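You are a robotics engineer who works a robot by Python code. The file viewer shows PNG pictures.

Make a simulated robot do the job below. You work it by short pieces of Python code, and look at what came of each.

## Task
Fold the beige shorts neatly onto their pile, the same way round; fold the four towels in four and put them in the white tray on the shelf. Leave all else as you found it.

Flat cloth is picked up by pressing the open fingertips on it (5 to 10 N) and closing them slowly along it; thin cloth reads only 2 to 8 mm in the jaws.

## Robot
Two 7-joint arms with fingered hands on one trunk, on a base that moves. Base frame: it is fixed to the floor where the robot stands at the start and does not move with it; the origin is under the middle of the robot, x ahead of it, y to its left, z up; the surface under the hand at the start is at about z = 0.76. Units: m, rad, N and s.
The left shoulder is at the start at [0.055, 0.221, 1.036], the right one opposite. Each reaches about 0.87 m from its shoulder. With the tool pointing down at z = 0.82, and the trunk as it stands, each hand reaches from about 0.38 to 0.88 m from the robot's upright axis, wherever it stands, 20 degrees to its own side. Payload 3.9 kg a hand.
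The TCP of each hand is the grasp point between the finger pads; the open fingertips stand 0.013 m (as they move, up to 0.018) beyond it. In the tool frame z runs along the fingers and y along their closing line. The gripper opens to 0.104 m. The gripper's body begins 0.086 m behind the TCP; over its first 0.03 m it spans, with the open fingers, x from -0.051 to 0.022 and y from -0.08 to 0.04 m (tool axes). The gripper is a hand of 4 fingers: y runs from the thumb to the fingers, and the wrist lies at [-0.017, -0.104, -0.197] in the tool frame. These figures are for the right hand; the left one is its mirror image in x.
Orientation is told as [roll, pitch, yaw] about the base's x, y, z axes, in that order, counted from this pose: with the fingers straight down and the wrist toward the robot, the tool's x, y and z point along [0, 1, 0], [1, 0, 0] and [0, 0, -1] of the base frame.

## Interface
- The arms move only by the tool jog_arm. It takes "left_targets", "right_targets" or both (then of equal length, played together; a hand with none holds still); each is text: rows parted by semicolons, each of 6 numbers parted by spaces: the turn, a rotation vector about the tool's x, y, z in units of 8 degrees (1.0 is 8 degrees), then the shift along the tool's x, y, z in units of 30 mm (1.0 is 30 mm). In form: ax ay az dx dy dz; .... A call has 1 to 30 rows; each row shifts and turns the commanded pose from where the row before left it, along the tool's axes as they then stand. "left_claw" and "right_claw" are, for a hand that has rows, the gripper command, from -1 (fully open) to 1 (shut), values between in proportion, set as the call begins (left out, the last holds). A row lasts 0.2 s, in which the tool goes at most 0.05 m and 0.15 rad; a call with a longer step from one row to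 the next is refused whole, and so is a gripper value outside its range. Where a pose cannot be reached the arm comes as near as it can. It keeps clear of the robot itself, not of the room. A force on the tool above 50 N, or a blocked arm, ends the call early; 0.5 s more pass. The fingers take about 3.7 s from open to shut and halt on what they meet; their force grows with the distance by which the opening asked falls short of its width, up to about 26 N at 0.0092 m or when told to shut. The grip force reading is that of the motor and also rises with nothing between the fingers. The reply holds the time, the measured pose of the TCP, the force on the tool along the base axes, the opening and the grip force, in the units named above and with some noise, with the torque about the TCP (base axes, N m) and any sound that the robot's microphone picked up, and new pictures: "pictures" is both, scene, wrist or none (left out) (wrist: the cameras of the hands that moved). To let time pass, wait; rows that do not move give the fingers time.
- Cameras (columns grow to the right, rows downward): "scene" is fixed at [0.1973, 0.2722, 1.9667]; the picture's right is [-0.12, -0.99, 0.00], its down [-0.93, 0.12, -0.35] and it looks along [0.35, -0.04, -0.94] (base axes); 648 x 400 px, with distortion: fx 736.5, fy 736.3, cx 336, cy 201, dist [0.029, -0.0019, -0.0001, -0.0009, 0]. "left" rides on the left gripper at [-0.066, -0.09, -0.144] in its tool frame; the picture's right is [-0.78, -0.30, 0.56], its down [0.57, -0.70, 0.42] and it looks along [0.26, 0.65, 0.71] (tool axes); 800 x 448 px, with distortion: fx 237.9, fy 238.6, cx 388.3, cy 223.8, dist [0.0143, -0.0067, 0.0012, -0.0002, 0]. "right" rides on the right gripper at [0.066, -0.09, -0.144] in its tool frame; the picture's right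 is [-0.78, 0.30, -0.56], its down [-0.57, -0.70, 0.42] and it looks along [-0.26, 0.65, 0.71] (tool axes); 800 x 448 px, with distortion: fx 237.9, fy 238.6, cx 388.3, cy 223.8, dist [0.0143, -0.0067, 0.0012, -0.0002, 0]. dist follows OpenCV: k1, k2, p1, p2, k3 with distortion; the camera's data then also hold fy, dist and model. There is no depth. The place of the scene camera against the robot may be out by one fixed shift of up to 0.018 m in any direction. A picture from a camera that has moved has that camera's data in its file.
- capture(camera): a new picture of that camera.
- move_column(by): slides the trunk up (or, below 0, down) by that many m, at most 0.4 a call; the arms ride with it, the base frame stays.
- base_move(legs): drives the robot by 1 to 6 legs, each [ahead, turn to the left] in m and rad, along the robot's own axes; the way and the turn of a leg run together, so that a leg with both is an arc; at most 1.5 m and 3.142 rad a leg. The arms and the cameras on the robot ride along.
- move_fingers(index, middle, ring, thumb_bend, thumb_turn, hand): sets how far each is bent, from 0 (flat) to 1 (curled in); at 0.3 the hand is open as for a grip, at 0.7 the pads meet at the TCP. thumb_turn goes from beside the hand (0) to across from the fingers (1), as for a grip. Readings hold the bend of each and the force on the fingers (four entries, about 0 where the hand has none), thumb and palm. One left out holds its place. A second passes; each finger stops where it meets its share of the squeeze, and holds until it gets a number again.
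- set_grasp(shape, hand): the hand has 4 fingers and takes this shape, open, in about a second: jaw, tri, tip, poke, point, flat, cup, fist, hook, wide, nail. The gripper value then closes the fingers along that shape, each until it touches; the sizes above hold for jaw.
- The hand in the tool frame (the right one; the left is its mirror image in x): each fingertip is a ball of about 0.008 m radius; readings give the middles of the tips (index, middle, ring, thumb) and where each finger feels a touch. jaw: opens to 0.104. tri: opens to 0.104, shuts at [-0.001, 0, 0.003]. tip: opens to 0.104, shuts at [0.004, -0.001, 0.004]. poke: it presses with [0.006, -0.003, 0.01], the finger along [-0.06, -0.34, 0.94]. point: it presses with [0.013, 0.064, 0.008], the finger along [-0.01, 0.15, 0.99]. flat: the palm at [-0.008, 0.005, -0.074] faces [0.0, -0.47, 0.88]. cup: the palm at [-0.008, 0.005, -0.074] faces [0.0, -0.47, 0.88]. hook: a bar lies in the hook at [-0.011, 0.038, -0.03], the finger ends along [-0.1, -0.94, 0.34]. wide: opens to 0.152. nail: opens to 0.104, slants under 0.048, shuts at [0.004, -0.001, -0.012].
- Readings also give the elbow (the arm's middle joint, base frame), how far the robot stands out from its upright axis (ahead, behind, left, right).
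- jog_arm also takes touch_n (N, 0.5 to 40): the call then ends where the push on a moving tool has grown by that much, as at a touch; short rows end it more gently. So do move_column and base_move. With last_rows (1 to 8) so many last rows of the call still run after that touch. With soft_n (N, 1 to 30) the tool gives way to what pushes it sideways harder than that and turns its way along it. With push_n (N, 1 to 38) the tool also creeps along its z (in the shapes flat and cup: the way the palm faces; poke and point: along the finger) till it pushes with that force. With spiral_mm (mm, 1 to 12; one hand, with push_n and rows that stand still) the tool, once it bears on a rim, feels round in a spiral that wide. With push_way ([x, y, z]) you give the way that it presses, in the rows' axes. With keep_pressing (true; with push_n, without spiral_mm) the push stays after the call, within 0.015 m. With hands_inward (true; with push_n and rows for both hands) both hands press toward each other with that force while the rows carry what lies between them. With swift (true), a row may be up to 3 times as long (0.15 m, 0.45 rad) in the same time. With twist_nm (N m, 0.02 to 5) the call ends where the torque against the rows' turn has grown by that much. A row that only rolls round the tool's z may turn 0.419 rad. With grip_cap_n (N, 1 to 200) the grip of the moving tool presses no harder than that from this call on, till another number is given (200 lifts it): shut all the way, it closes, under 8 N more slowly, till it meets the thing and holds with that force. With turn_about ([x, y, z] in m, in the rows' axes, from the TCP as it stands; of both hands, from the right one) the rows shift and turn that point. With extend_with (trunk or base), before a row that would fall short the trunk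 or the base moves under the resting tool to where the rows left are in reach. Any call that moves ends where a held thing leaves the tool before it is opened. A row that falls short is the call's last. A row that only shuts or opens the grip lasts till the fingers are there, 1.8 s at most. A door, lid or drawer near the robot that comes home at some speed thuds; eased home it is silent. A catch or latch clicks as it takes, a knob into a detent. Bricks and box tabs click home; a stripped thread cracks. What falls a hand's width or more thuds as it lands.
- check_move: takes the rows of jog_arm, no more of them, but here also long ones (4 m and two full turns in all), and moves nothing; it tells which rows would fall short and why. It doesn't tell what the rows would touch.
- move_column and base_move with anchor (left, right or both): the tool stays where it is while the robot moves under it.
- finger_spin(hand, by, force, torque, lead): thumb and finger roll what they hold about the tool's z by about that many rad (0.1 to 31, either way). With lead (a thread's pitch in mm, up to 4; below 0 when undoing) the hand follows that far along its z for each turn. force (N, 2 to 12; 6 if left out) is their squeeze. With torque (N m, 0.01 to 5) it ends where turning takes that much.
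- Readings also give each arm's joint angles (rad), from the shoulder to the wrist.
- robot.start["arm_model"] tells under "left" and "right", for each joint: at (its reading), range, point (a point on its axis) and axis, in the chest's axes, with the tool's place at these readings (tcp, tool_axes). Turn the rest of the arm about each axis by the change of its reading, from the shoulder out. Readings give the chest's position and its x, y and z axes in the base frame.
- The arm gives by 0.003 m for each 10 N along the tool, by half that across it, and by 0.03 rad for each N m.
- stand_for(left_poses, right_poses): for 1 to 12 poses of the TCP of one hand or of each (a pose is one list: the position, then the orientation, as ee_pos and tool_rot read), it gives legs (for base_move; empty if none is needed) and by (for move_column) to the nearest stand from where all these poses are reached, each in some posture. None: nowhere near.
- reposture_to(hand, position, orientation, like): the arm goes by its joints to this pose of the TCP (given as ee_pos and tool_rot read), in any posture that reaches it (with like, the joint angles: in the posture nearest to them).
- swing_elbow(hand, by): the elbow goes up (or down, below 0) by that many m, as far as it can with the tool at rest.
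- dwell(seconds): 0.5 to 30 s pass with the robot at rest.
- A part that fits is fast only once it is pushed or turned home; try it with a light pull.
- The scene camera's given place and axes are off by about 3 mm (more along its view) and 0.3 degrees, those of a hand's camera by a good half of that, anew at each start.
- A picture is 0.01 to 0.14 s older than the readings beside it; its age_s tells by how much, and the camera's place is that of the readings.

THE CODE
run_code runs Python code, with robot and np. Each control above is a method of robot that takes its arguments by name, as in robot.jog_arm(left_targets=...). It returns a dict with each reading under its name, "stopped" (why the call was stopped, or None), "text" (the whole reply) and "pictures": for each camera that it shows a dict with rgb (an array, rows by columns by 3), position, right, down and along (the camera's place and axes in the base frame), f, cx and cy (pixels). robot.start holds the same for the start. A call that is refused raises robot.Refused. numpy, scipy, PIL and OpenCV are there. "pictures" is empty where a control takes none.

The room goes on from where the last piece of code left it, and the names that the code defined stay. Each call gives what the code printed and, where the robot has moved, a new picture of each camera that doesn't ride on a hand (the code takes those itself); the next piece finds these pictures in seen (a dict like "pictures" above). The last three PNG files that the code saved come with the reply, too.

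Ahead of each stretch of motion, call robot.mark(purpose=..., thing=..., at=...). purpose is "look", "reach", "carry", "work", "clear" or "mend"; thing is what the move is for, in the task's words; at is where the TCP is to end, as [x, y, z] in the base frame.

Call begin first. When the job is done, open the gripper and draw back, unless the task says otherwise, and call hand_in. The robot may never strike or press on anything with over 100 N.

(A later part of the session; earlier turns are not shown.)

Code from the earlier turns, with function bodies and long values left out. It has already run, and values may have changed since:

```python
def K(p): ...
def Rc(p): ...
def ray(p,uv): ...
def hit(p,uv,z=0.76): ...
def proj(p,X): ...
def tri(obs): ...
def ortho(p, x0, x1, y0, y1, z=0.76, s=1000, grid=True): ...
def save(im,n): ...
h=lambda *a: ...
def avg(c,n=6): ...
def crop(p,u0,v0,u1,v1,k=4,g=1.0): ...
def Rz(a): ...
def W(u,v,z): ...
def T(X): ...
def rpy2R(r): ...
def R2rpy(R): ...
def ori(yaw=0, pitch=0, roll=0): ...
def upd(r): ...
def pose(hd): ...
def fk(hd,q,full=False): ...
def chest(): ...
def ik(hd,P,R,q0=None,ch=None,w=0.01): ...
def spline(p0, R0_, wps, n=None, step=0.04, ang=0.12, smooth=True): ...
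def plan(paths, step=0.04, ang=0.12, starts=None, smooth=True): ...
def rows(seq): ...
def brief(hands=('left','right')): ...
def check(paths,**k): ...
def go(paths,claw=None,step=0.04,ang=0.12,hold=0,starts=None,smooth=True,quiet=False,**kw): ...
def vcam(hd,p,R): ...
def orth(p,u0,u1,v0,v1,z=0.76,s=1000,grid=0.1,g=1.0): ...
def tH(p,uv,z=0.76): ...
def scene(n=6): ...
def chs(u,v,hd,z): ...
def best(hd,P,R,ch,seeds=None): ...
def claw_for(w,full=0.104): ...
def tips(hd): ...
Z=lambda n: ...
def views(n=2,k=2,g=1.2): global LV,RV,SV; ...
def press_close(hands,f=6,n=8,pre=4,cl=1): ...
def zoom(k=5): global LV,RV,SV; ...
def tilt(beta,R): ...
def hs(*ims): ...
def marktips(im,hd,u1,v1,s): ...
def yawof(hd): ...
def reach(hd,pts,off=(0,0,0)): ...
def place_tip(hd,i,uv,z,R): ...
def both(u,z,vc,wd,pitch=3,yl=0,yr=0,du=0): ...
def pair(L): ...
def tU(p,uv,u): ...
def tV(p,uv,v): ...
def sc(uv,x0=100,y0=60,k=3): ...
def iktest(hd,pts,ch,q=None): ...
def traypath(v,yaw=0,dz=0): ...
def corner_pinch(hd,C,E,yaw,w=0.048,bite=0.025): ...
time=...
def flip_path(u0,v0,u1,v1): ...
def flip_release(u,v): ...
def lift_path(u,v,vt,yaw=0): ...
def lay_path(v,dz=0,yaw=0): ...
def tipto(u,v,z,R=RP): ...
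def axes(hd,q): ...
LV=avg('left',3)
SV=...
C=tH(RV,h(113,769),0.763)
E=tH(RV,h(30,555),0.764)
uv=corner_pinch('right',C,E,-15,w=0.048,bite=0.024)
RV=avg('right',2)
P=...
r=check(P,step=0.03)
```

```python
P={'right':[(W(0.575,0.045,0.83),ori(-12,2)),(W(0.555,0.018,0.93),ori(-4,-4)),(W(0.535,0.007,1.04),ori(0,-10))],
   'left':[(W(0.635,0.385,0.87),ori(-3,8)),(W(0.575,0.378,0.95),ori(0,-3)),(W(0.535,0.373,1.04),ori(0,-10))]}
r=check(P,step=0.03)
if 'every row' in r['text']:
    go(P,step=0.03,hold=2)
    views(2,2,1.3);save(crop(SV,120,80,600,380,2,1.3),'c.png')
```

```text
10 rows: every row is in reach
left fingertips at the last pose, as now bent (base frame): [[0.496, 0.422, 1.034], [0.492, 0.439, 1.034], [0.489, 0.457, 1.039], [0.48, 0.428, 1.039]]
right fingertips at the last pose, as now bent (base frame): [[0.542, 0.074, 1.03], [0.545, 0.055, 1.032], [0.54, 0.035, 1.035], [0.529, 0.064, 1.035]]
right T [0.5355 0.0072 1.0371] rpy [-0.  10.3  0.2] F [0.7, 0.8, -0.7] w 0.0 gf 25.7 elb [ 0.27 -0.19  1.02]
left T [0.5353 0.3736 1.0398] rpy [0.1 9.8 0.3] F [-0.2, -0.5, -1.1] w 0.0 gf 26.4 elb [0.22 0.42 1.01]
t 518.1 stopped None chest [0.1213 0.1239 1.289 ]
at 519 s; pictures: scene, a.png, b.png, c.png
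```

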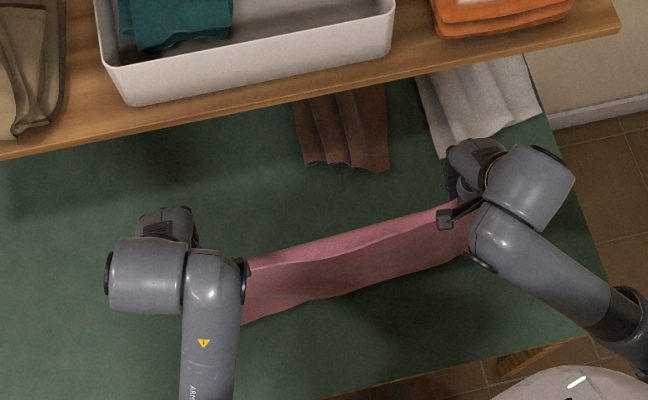

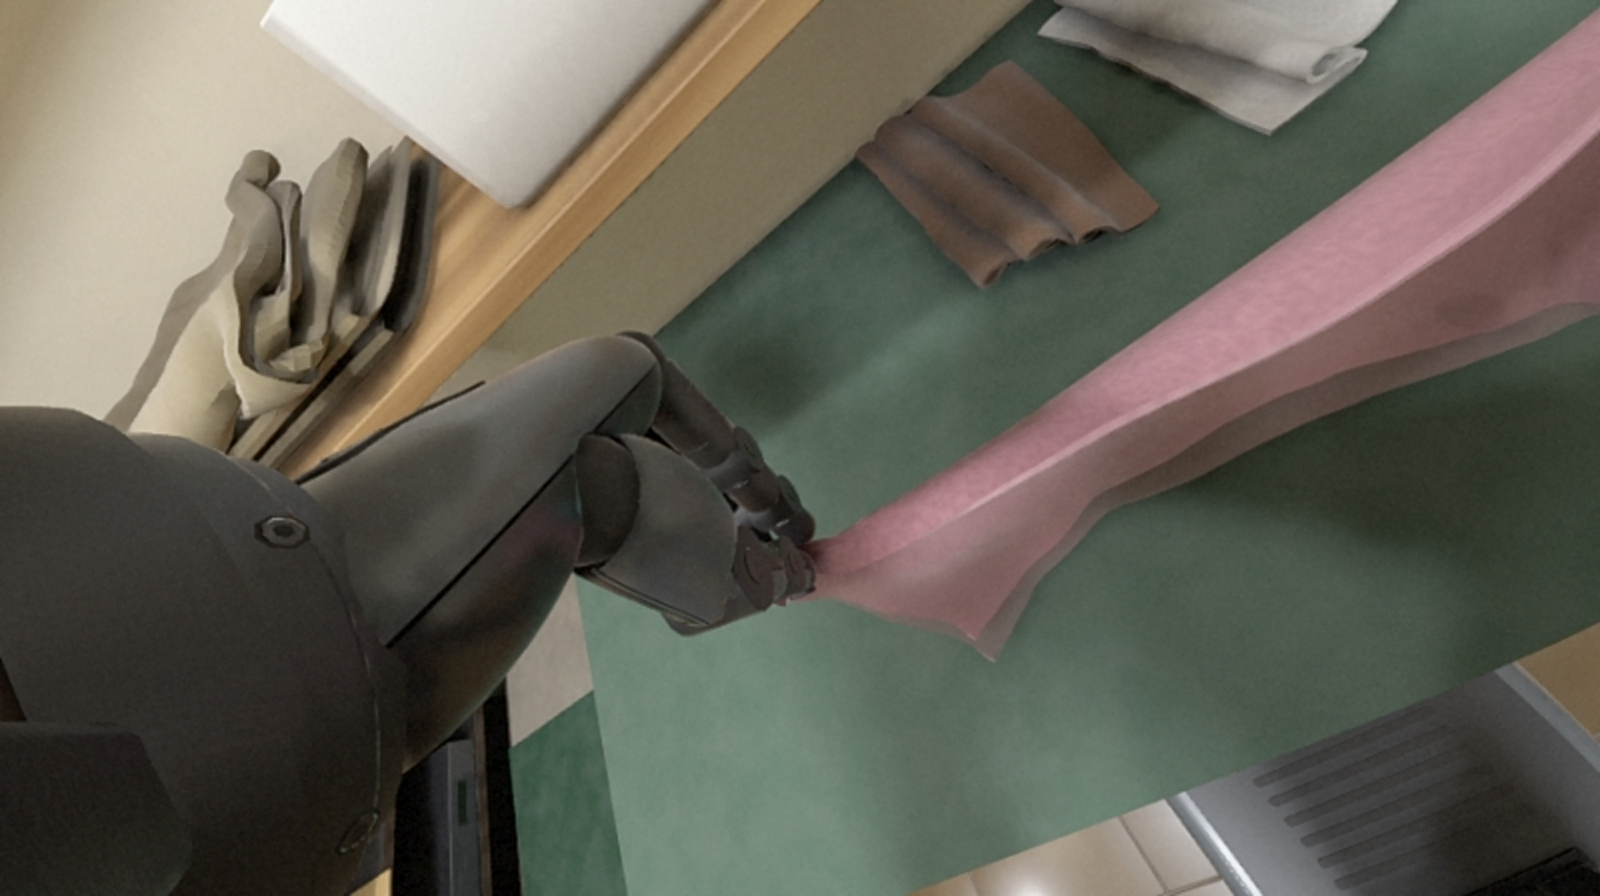

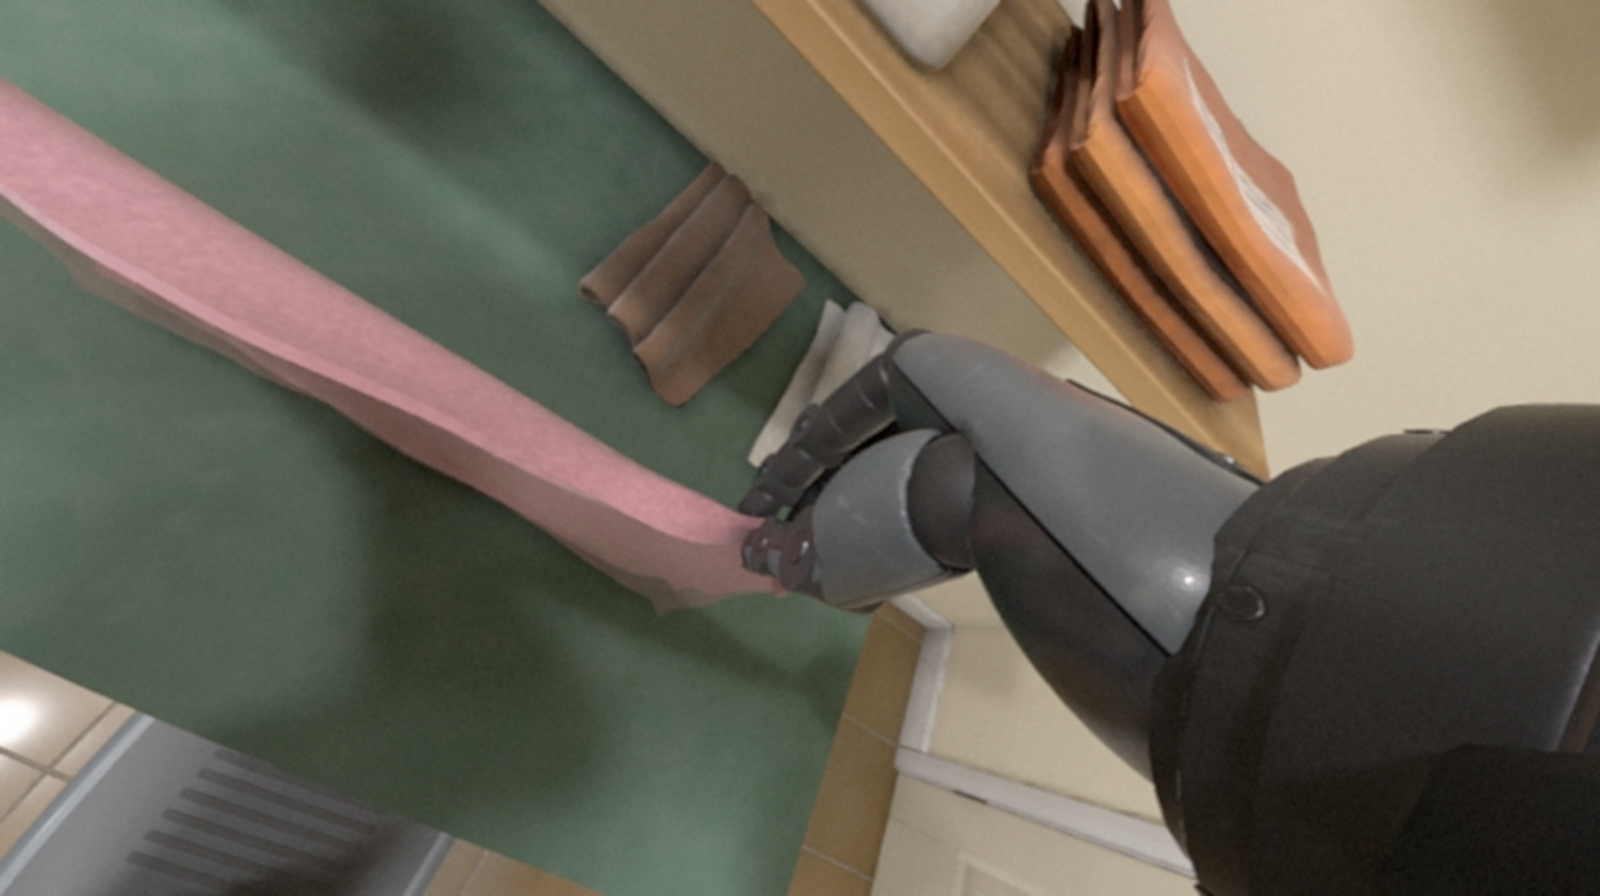

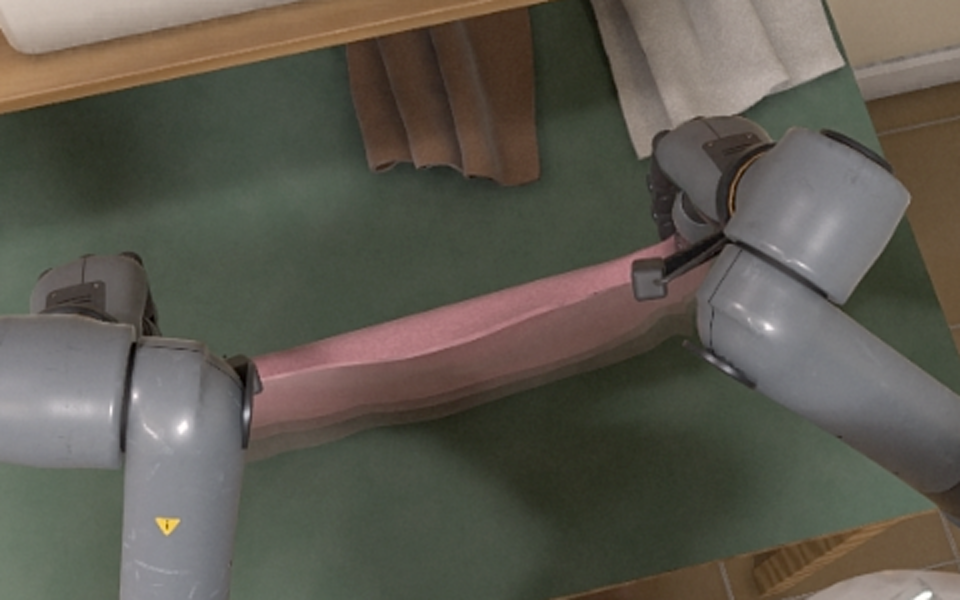

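```python
time.sleep(2)
robot.mark(purpose='work',thing='pink towel',at=list(W(0.692,0.007,0.88)))
S=[(0.54,1.013,-8),(0.562,0.997,-4),(0.598,0.983,0),(0.644,0.953,6),(0.68,0.908,12),(0.692,0.88,13)]
P=pair([both(u,z,0.19,0.366,p) for u,z,p in S])
r=check(P,step=0.02)
if 'every row' in r['text']:
    go(P,step=0.02)
    views(3,2,1.3);save(orth(SV,0.40,0.80,-0.15,0.50,0.763,1700,0.05,1.3),'c.png')
```

```text
12 rows: every row is in reach
left fingertips at the last pose, as now bent (base frame): [[0.654, 0.437, 0.876], [0.65, 0.455, 0.875], [0.645, 0.472, 0.879], [0.636, 0.443, 0.874]]
right fingertips at the last pose, as now bent (base frame): [[0.699, 0.09, 0.877], [0.7, 0.071, 0.879], [0.696, 0.052, 0.88], [0.685, 0.081, 0.877]]
left T [0.6911 0.371  0.8788] rpy [ -0.4 -12.8  -0.1] F [-0.2, 0.2, -0.9] w 0.0 gf 25.9 elb [0.2 0.4 1. ]
right T [0.6914 0.0067 0.8796] rpy [  0.1 -12.8  -0.1] F [0.5, -0.4, -0.1] w 0.0 gf 26.0 elb [ 0.26 -0.2   1.02]
t 522.0 stopped None chest [0.1209 0.1237 1.2885]
at 523 s; pictures: scene, a.png, b.png, c.png
```

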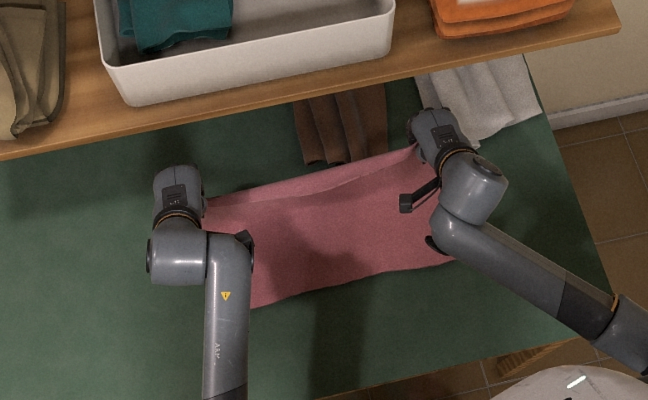

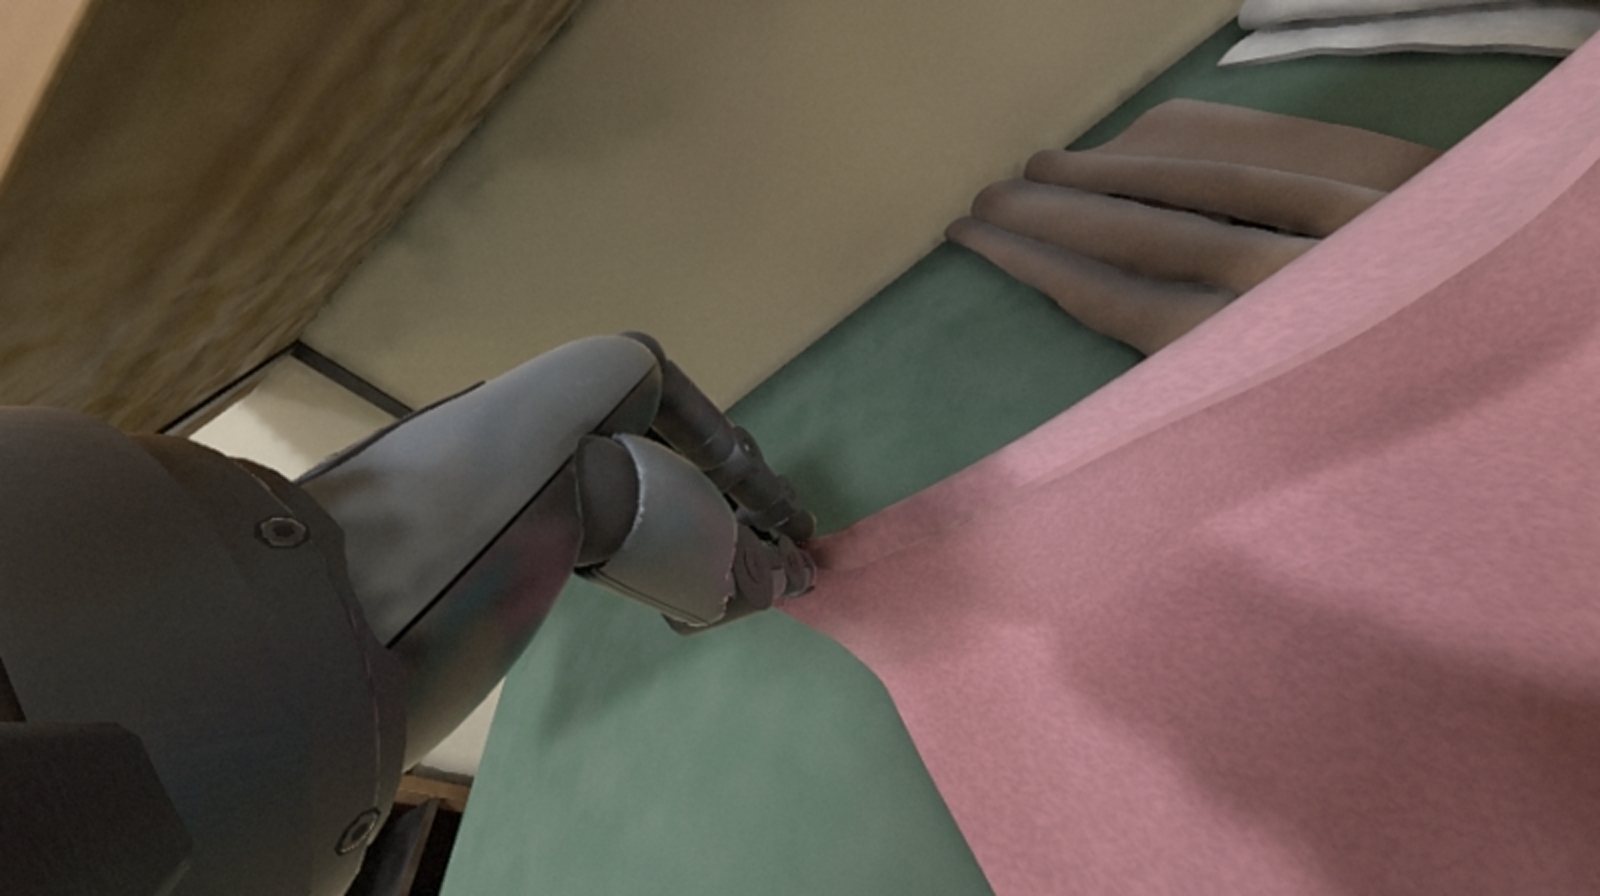

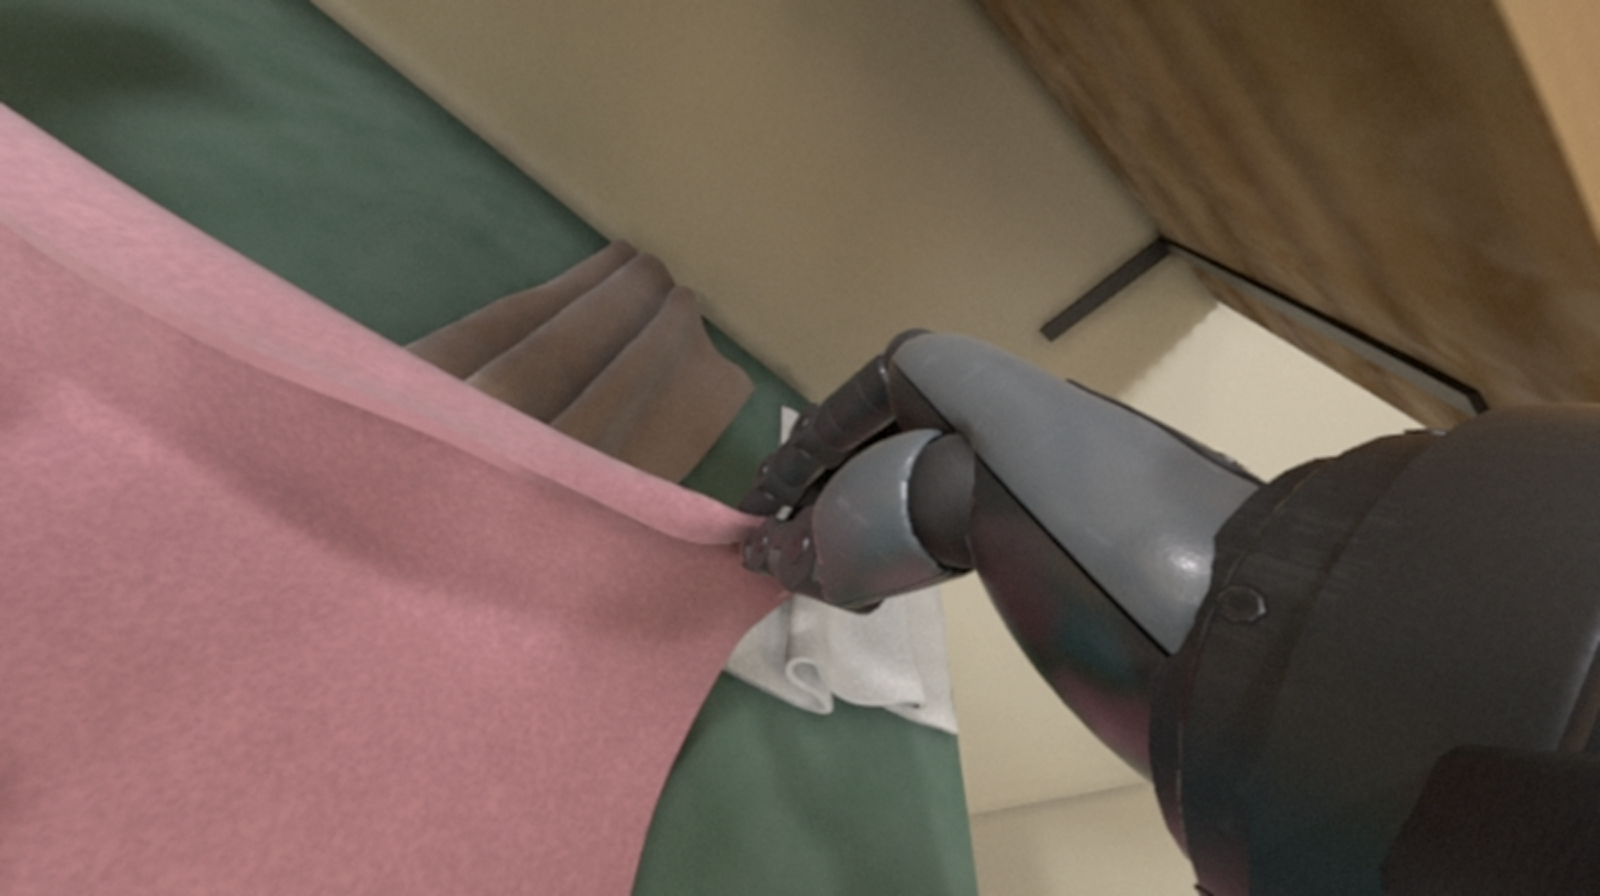

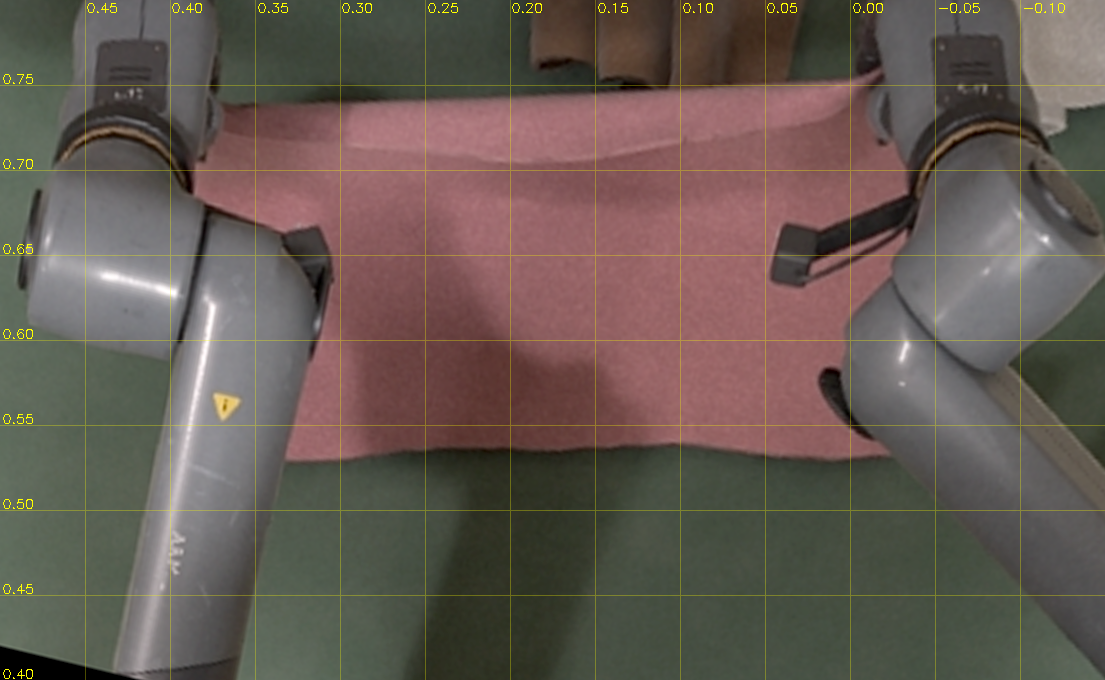

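```python
print(tH(LV,h(995,893),0.763).round(3),tH(RV,h(632,893),0.763).round(3))
S=[(0.66,0.872,9),(0.62,0.855,6),(0.585,0.828,4)]
P=pair([both(u,z,0.19,0.366,p) for u,z,p in S])
robot.mark(purpose='work',thing='pink towel',at=list(W(0.553,0.007,0.797)))
r=check(P,step=0.02)
if 'every row' in r['text']:
    go(P,step=0.02)
    views(3,2,1.3);save(orth(SV,0.40,0.80,-0.15,0.50,0.763,1700,0.05,1.3),'c.png')
```

```text
[0.601 0.382 0.763] [ 0.609 -0.032  0.763]
6 rows: every row is in reach
left fingertips at the last pose, as now bent (base frame): [[0.547, 0.428, 0.824], [0.544, 0.445, 0.824], [0.539, 0.463, 0.828], [0.53, 0.434, 0.825]]
right fingertips at the last pose, as now bent (base frame): [[0.592, 0.079, 0.823], [0.594, 0.06, 0.826], [0.59, 0.041, 0.827], [0.579, 0.07, 0.825]]
left T [0.5846 0.3731 0.829 ] rpy [ 0.1 -4.1 -0.2] F [-0.8, 0.0, -0.7] w 0.0 gf 26.6 elb [0.12 0.4  1.01]
right T [0.5846 0.0063 0.8276] rpy [-0.3 -4.  -0.1] F [1.1, 0.2, 0.0] w 0.0 gf 25.6 elb [ 0.19 -0.22  1.02]
t 524.7 stopped None chest [0.1206 0.1238 1.2889]
at 526 s; pictures: scene, a.png, b.png, c.png
```

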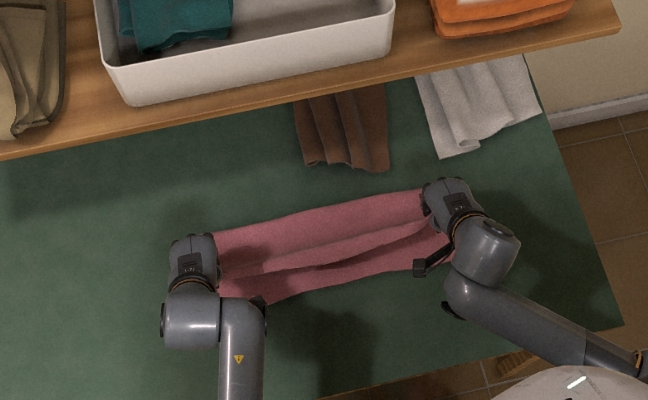

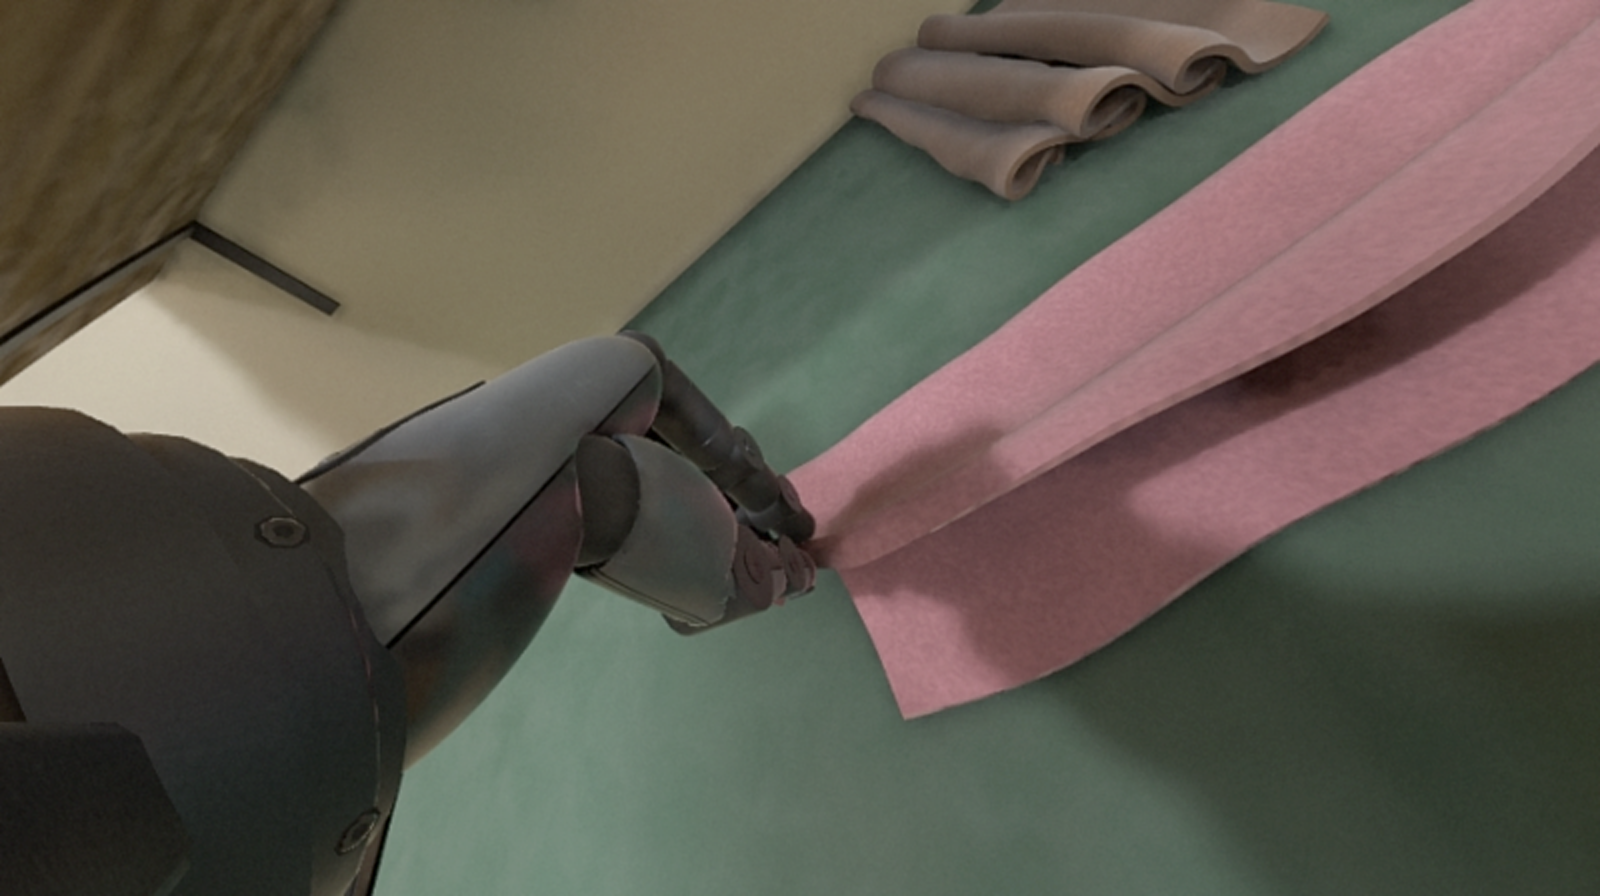

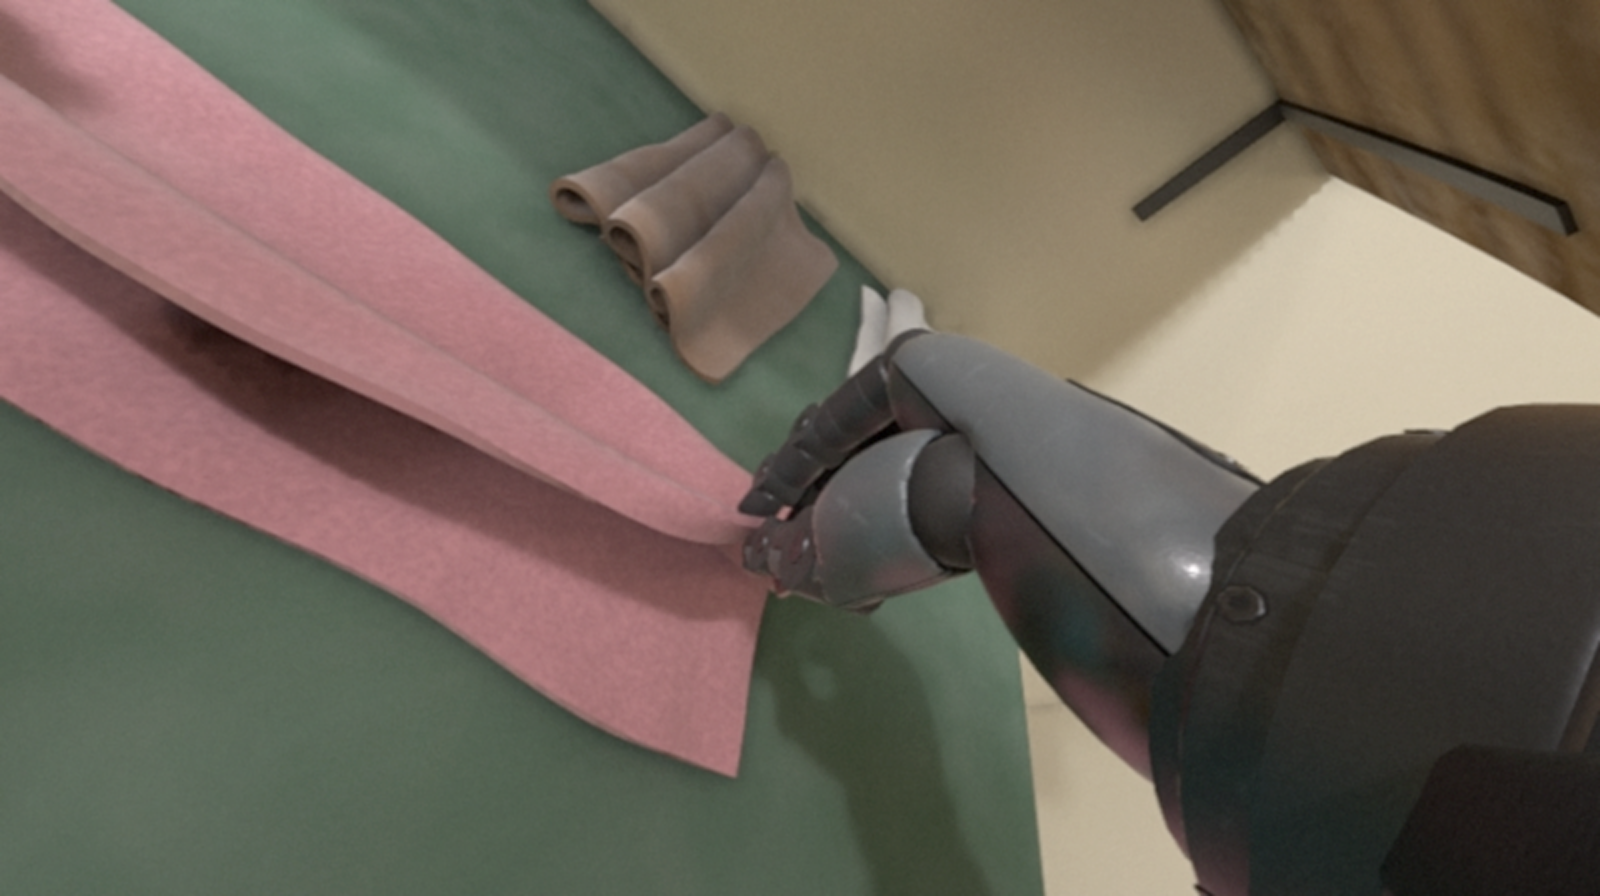

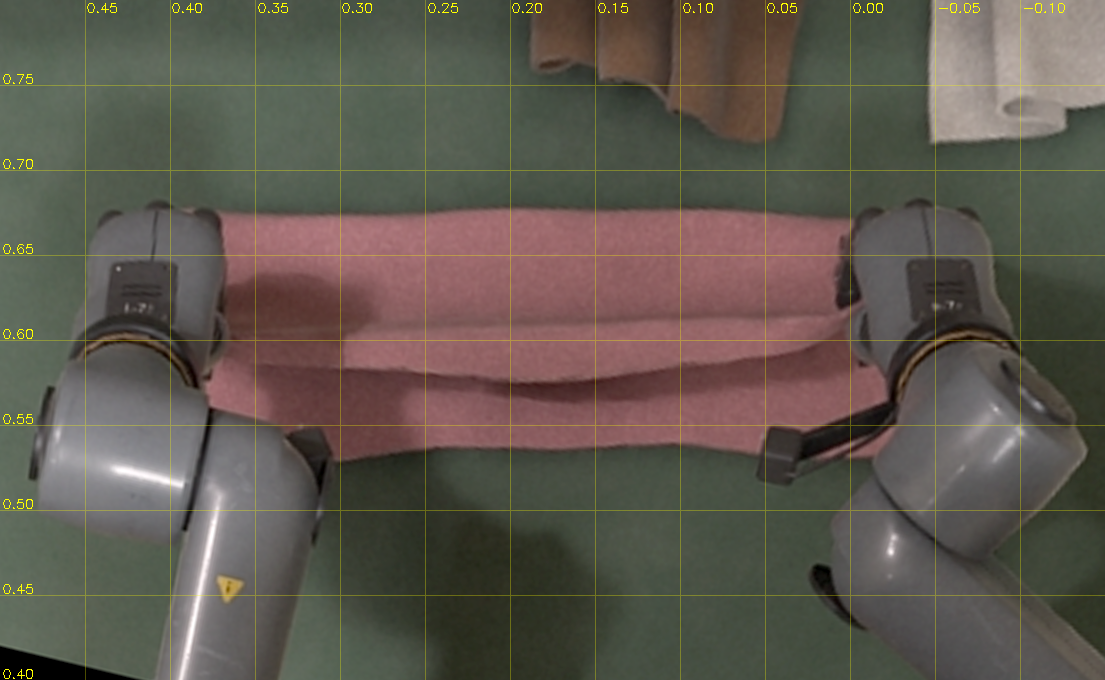

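```python
CL=tH(LV,h(905,718),0.763);CR=tH(RV,h(738,777),0.763);print(CL.round(3),CR.round(3))
print(tH(LV,h(1100,648),0.763).round(3),tH(LV,h(1400,470),0.763).round(3),tH(RV,h(400,595),0.763).round(3))
print(tips('left').round(3),tips('right').round(3))
save(crop(LV,360,240,460,330,8,1.4),'a.png');save(crop(RV,340,230,440,320,8,1.4),'b.png')
```

```text
[0.532 0.378 0.763] [ 0.528 -0.043  0.763]
[0.525 0.304 0.763] [0.532 0.206 0.763] [0.532 0.099 0.763]
[[0.59  0.366 0.825]
 [0.589 0.384 0.825]
 [0.586 0.402 0.828]
 [0.574 0.374 0.825]] [[ 0.597  0.015  0.823]
 [ 0.597 -0.005  0.826]
 [ 0.591 -0.024  0.827]
 [ 0.583  0.006  0.826]]
at 526 s; pictures: a.png, b.png
```

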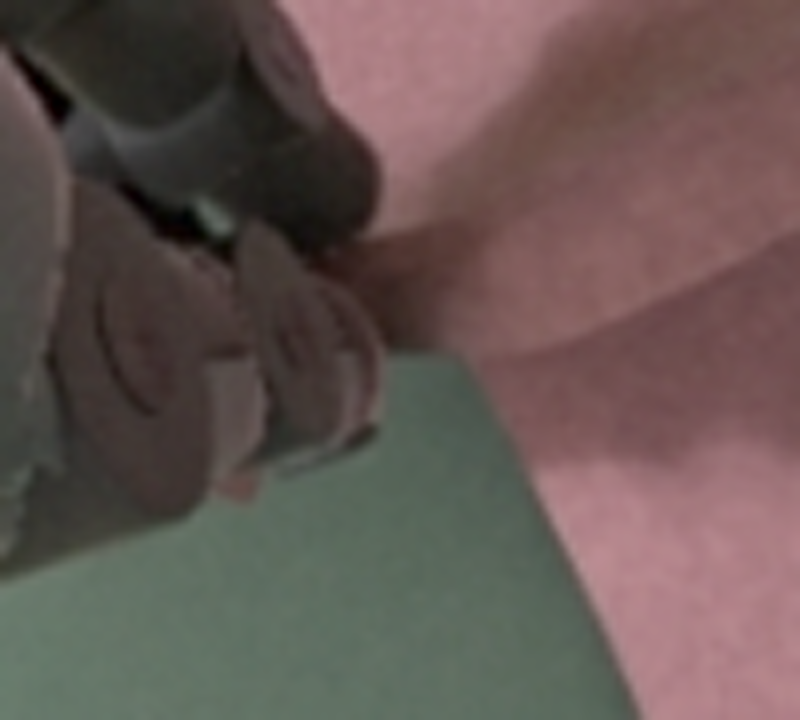

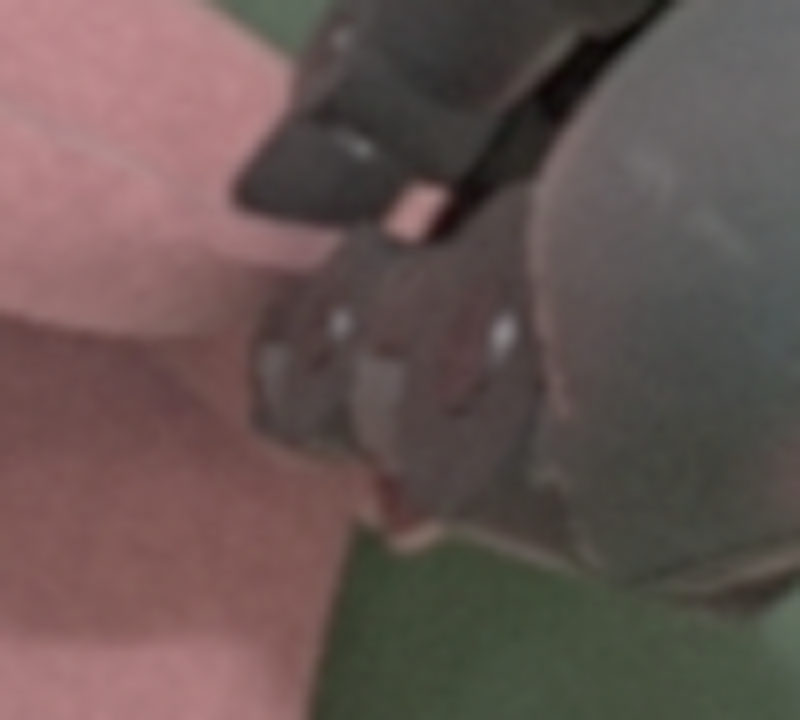

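```python
P={'left':[(W(0.565,0.359,0.811),ori(0,3)),(W(0.552,0.352,0.795),ori(0,3))],'right':[(W(0.56,-0.008,0.811),ori(0,3)),(W(0.546,-0.015,0.795),ori(0,3))]}
go(P,step=0.012)
views(2,2,1.3)
robot.mark(purpose='clear',thing='pink towel',at=list(W(0.546,-0.02,0.84)))
go({'left':[(W(0.552,0.353,0.798),ori(0,3))],'right':[(W(0.546,-0.016,0.798),ori(0,3))]},step=0.0005,claw={'left':claw_for(0.05),'right':claw_for(0.05)},quiet=True)
go({'left':[(W(0.552,0.356,0.845),ori(0,3))],'right':[(W(0.546,-0.02,0.845),ori(0,3))]},step=0.018)
views(3,2,1.3);save(orth(SV,0.40,0.80,-0.15,0.50,0.766,1700,0.05,1.3),'c.png')
```

```text
left T [0.5525 0.3523 0.7947] rpy [ 0.3 -3.1 -0.1] F [0.0, 0.1, -0.8] w 0.0 gf 26.0 elb [0.09 0.4  1.02]
right T [ 0.546  -0.0146  0.7947] rpy [ 0.2 -3.3  0.3] F [0.9, 0.5, -0.1] w 0.0 gf 25.8 elb [ 0.15 -0.23  1.03]
t 529.7 stopped None chest [0.121  0.124  1.2884]
left T [0.5515 0.3558 0.8458] rpy [-0.  -3.   0.2] F [0.0, 0.2, -1.0] w 0.0499 gf 0.1 elb [0.09 0.41 1.02]
right T [ 0.5453 -0.0209  0.8454] rpy [-0.2 -3.1  0.1] F [0.8, -0.3, -0.5] w 0.0502 gf 0.1 elb [ 0.15 -0.24  1.04]
t 534.0 stopped None chest [0.1209 0.1236 1.2884]
at 534 s; pictures: scene, a.png, b.png, c.png
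```

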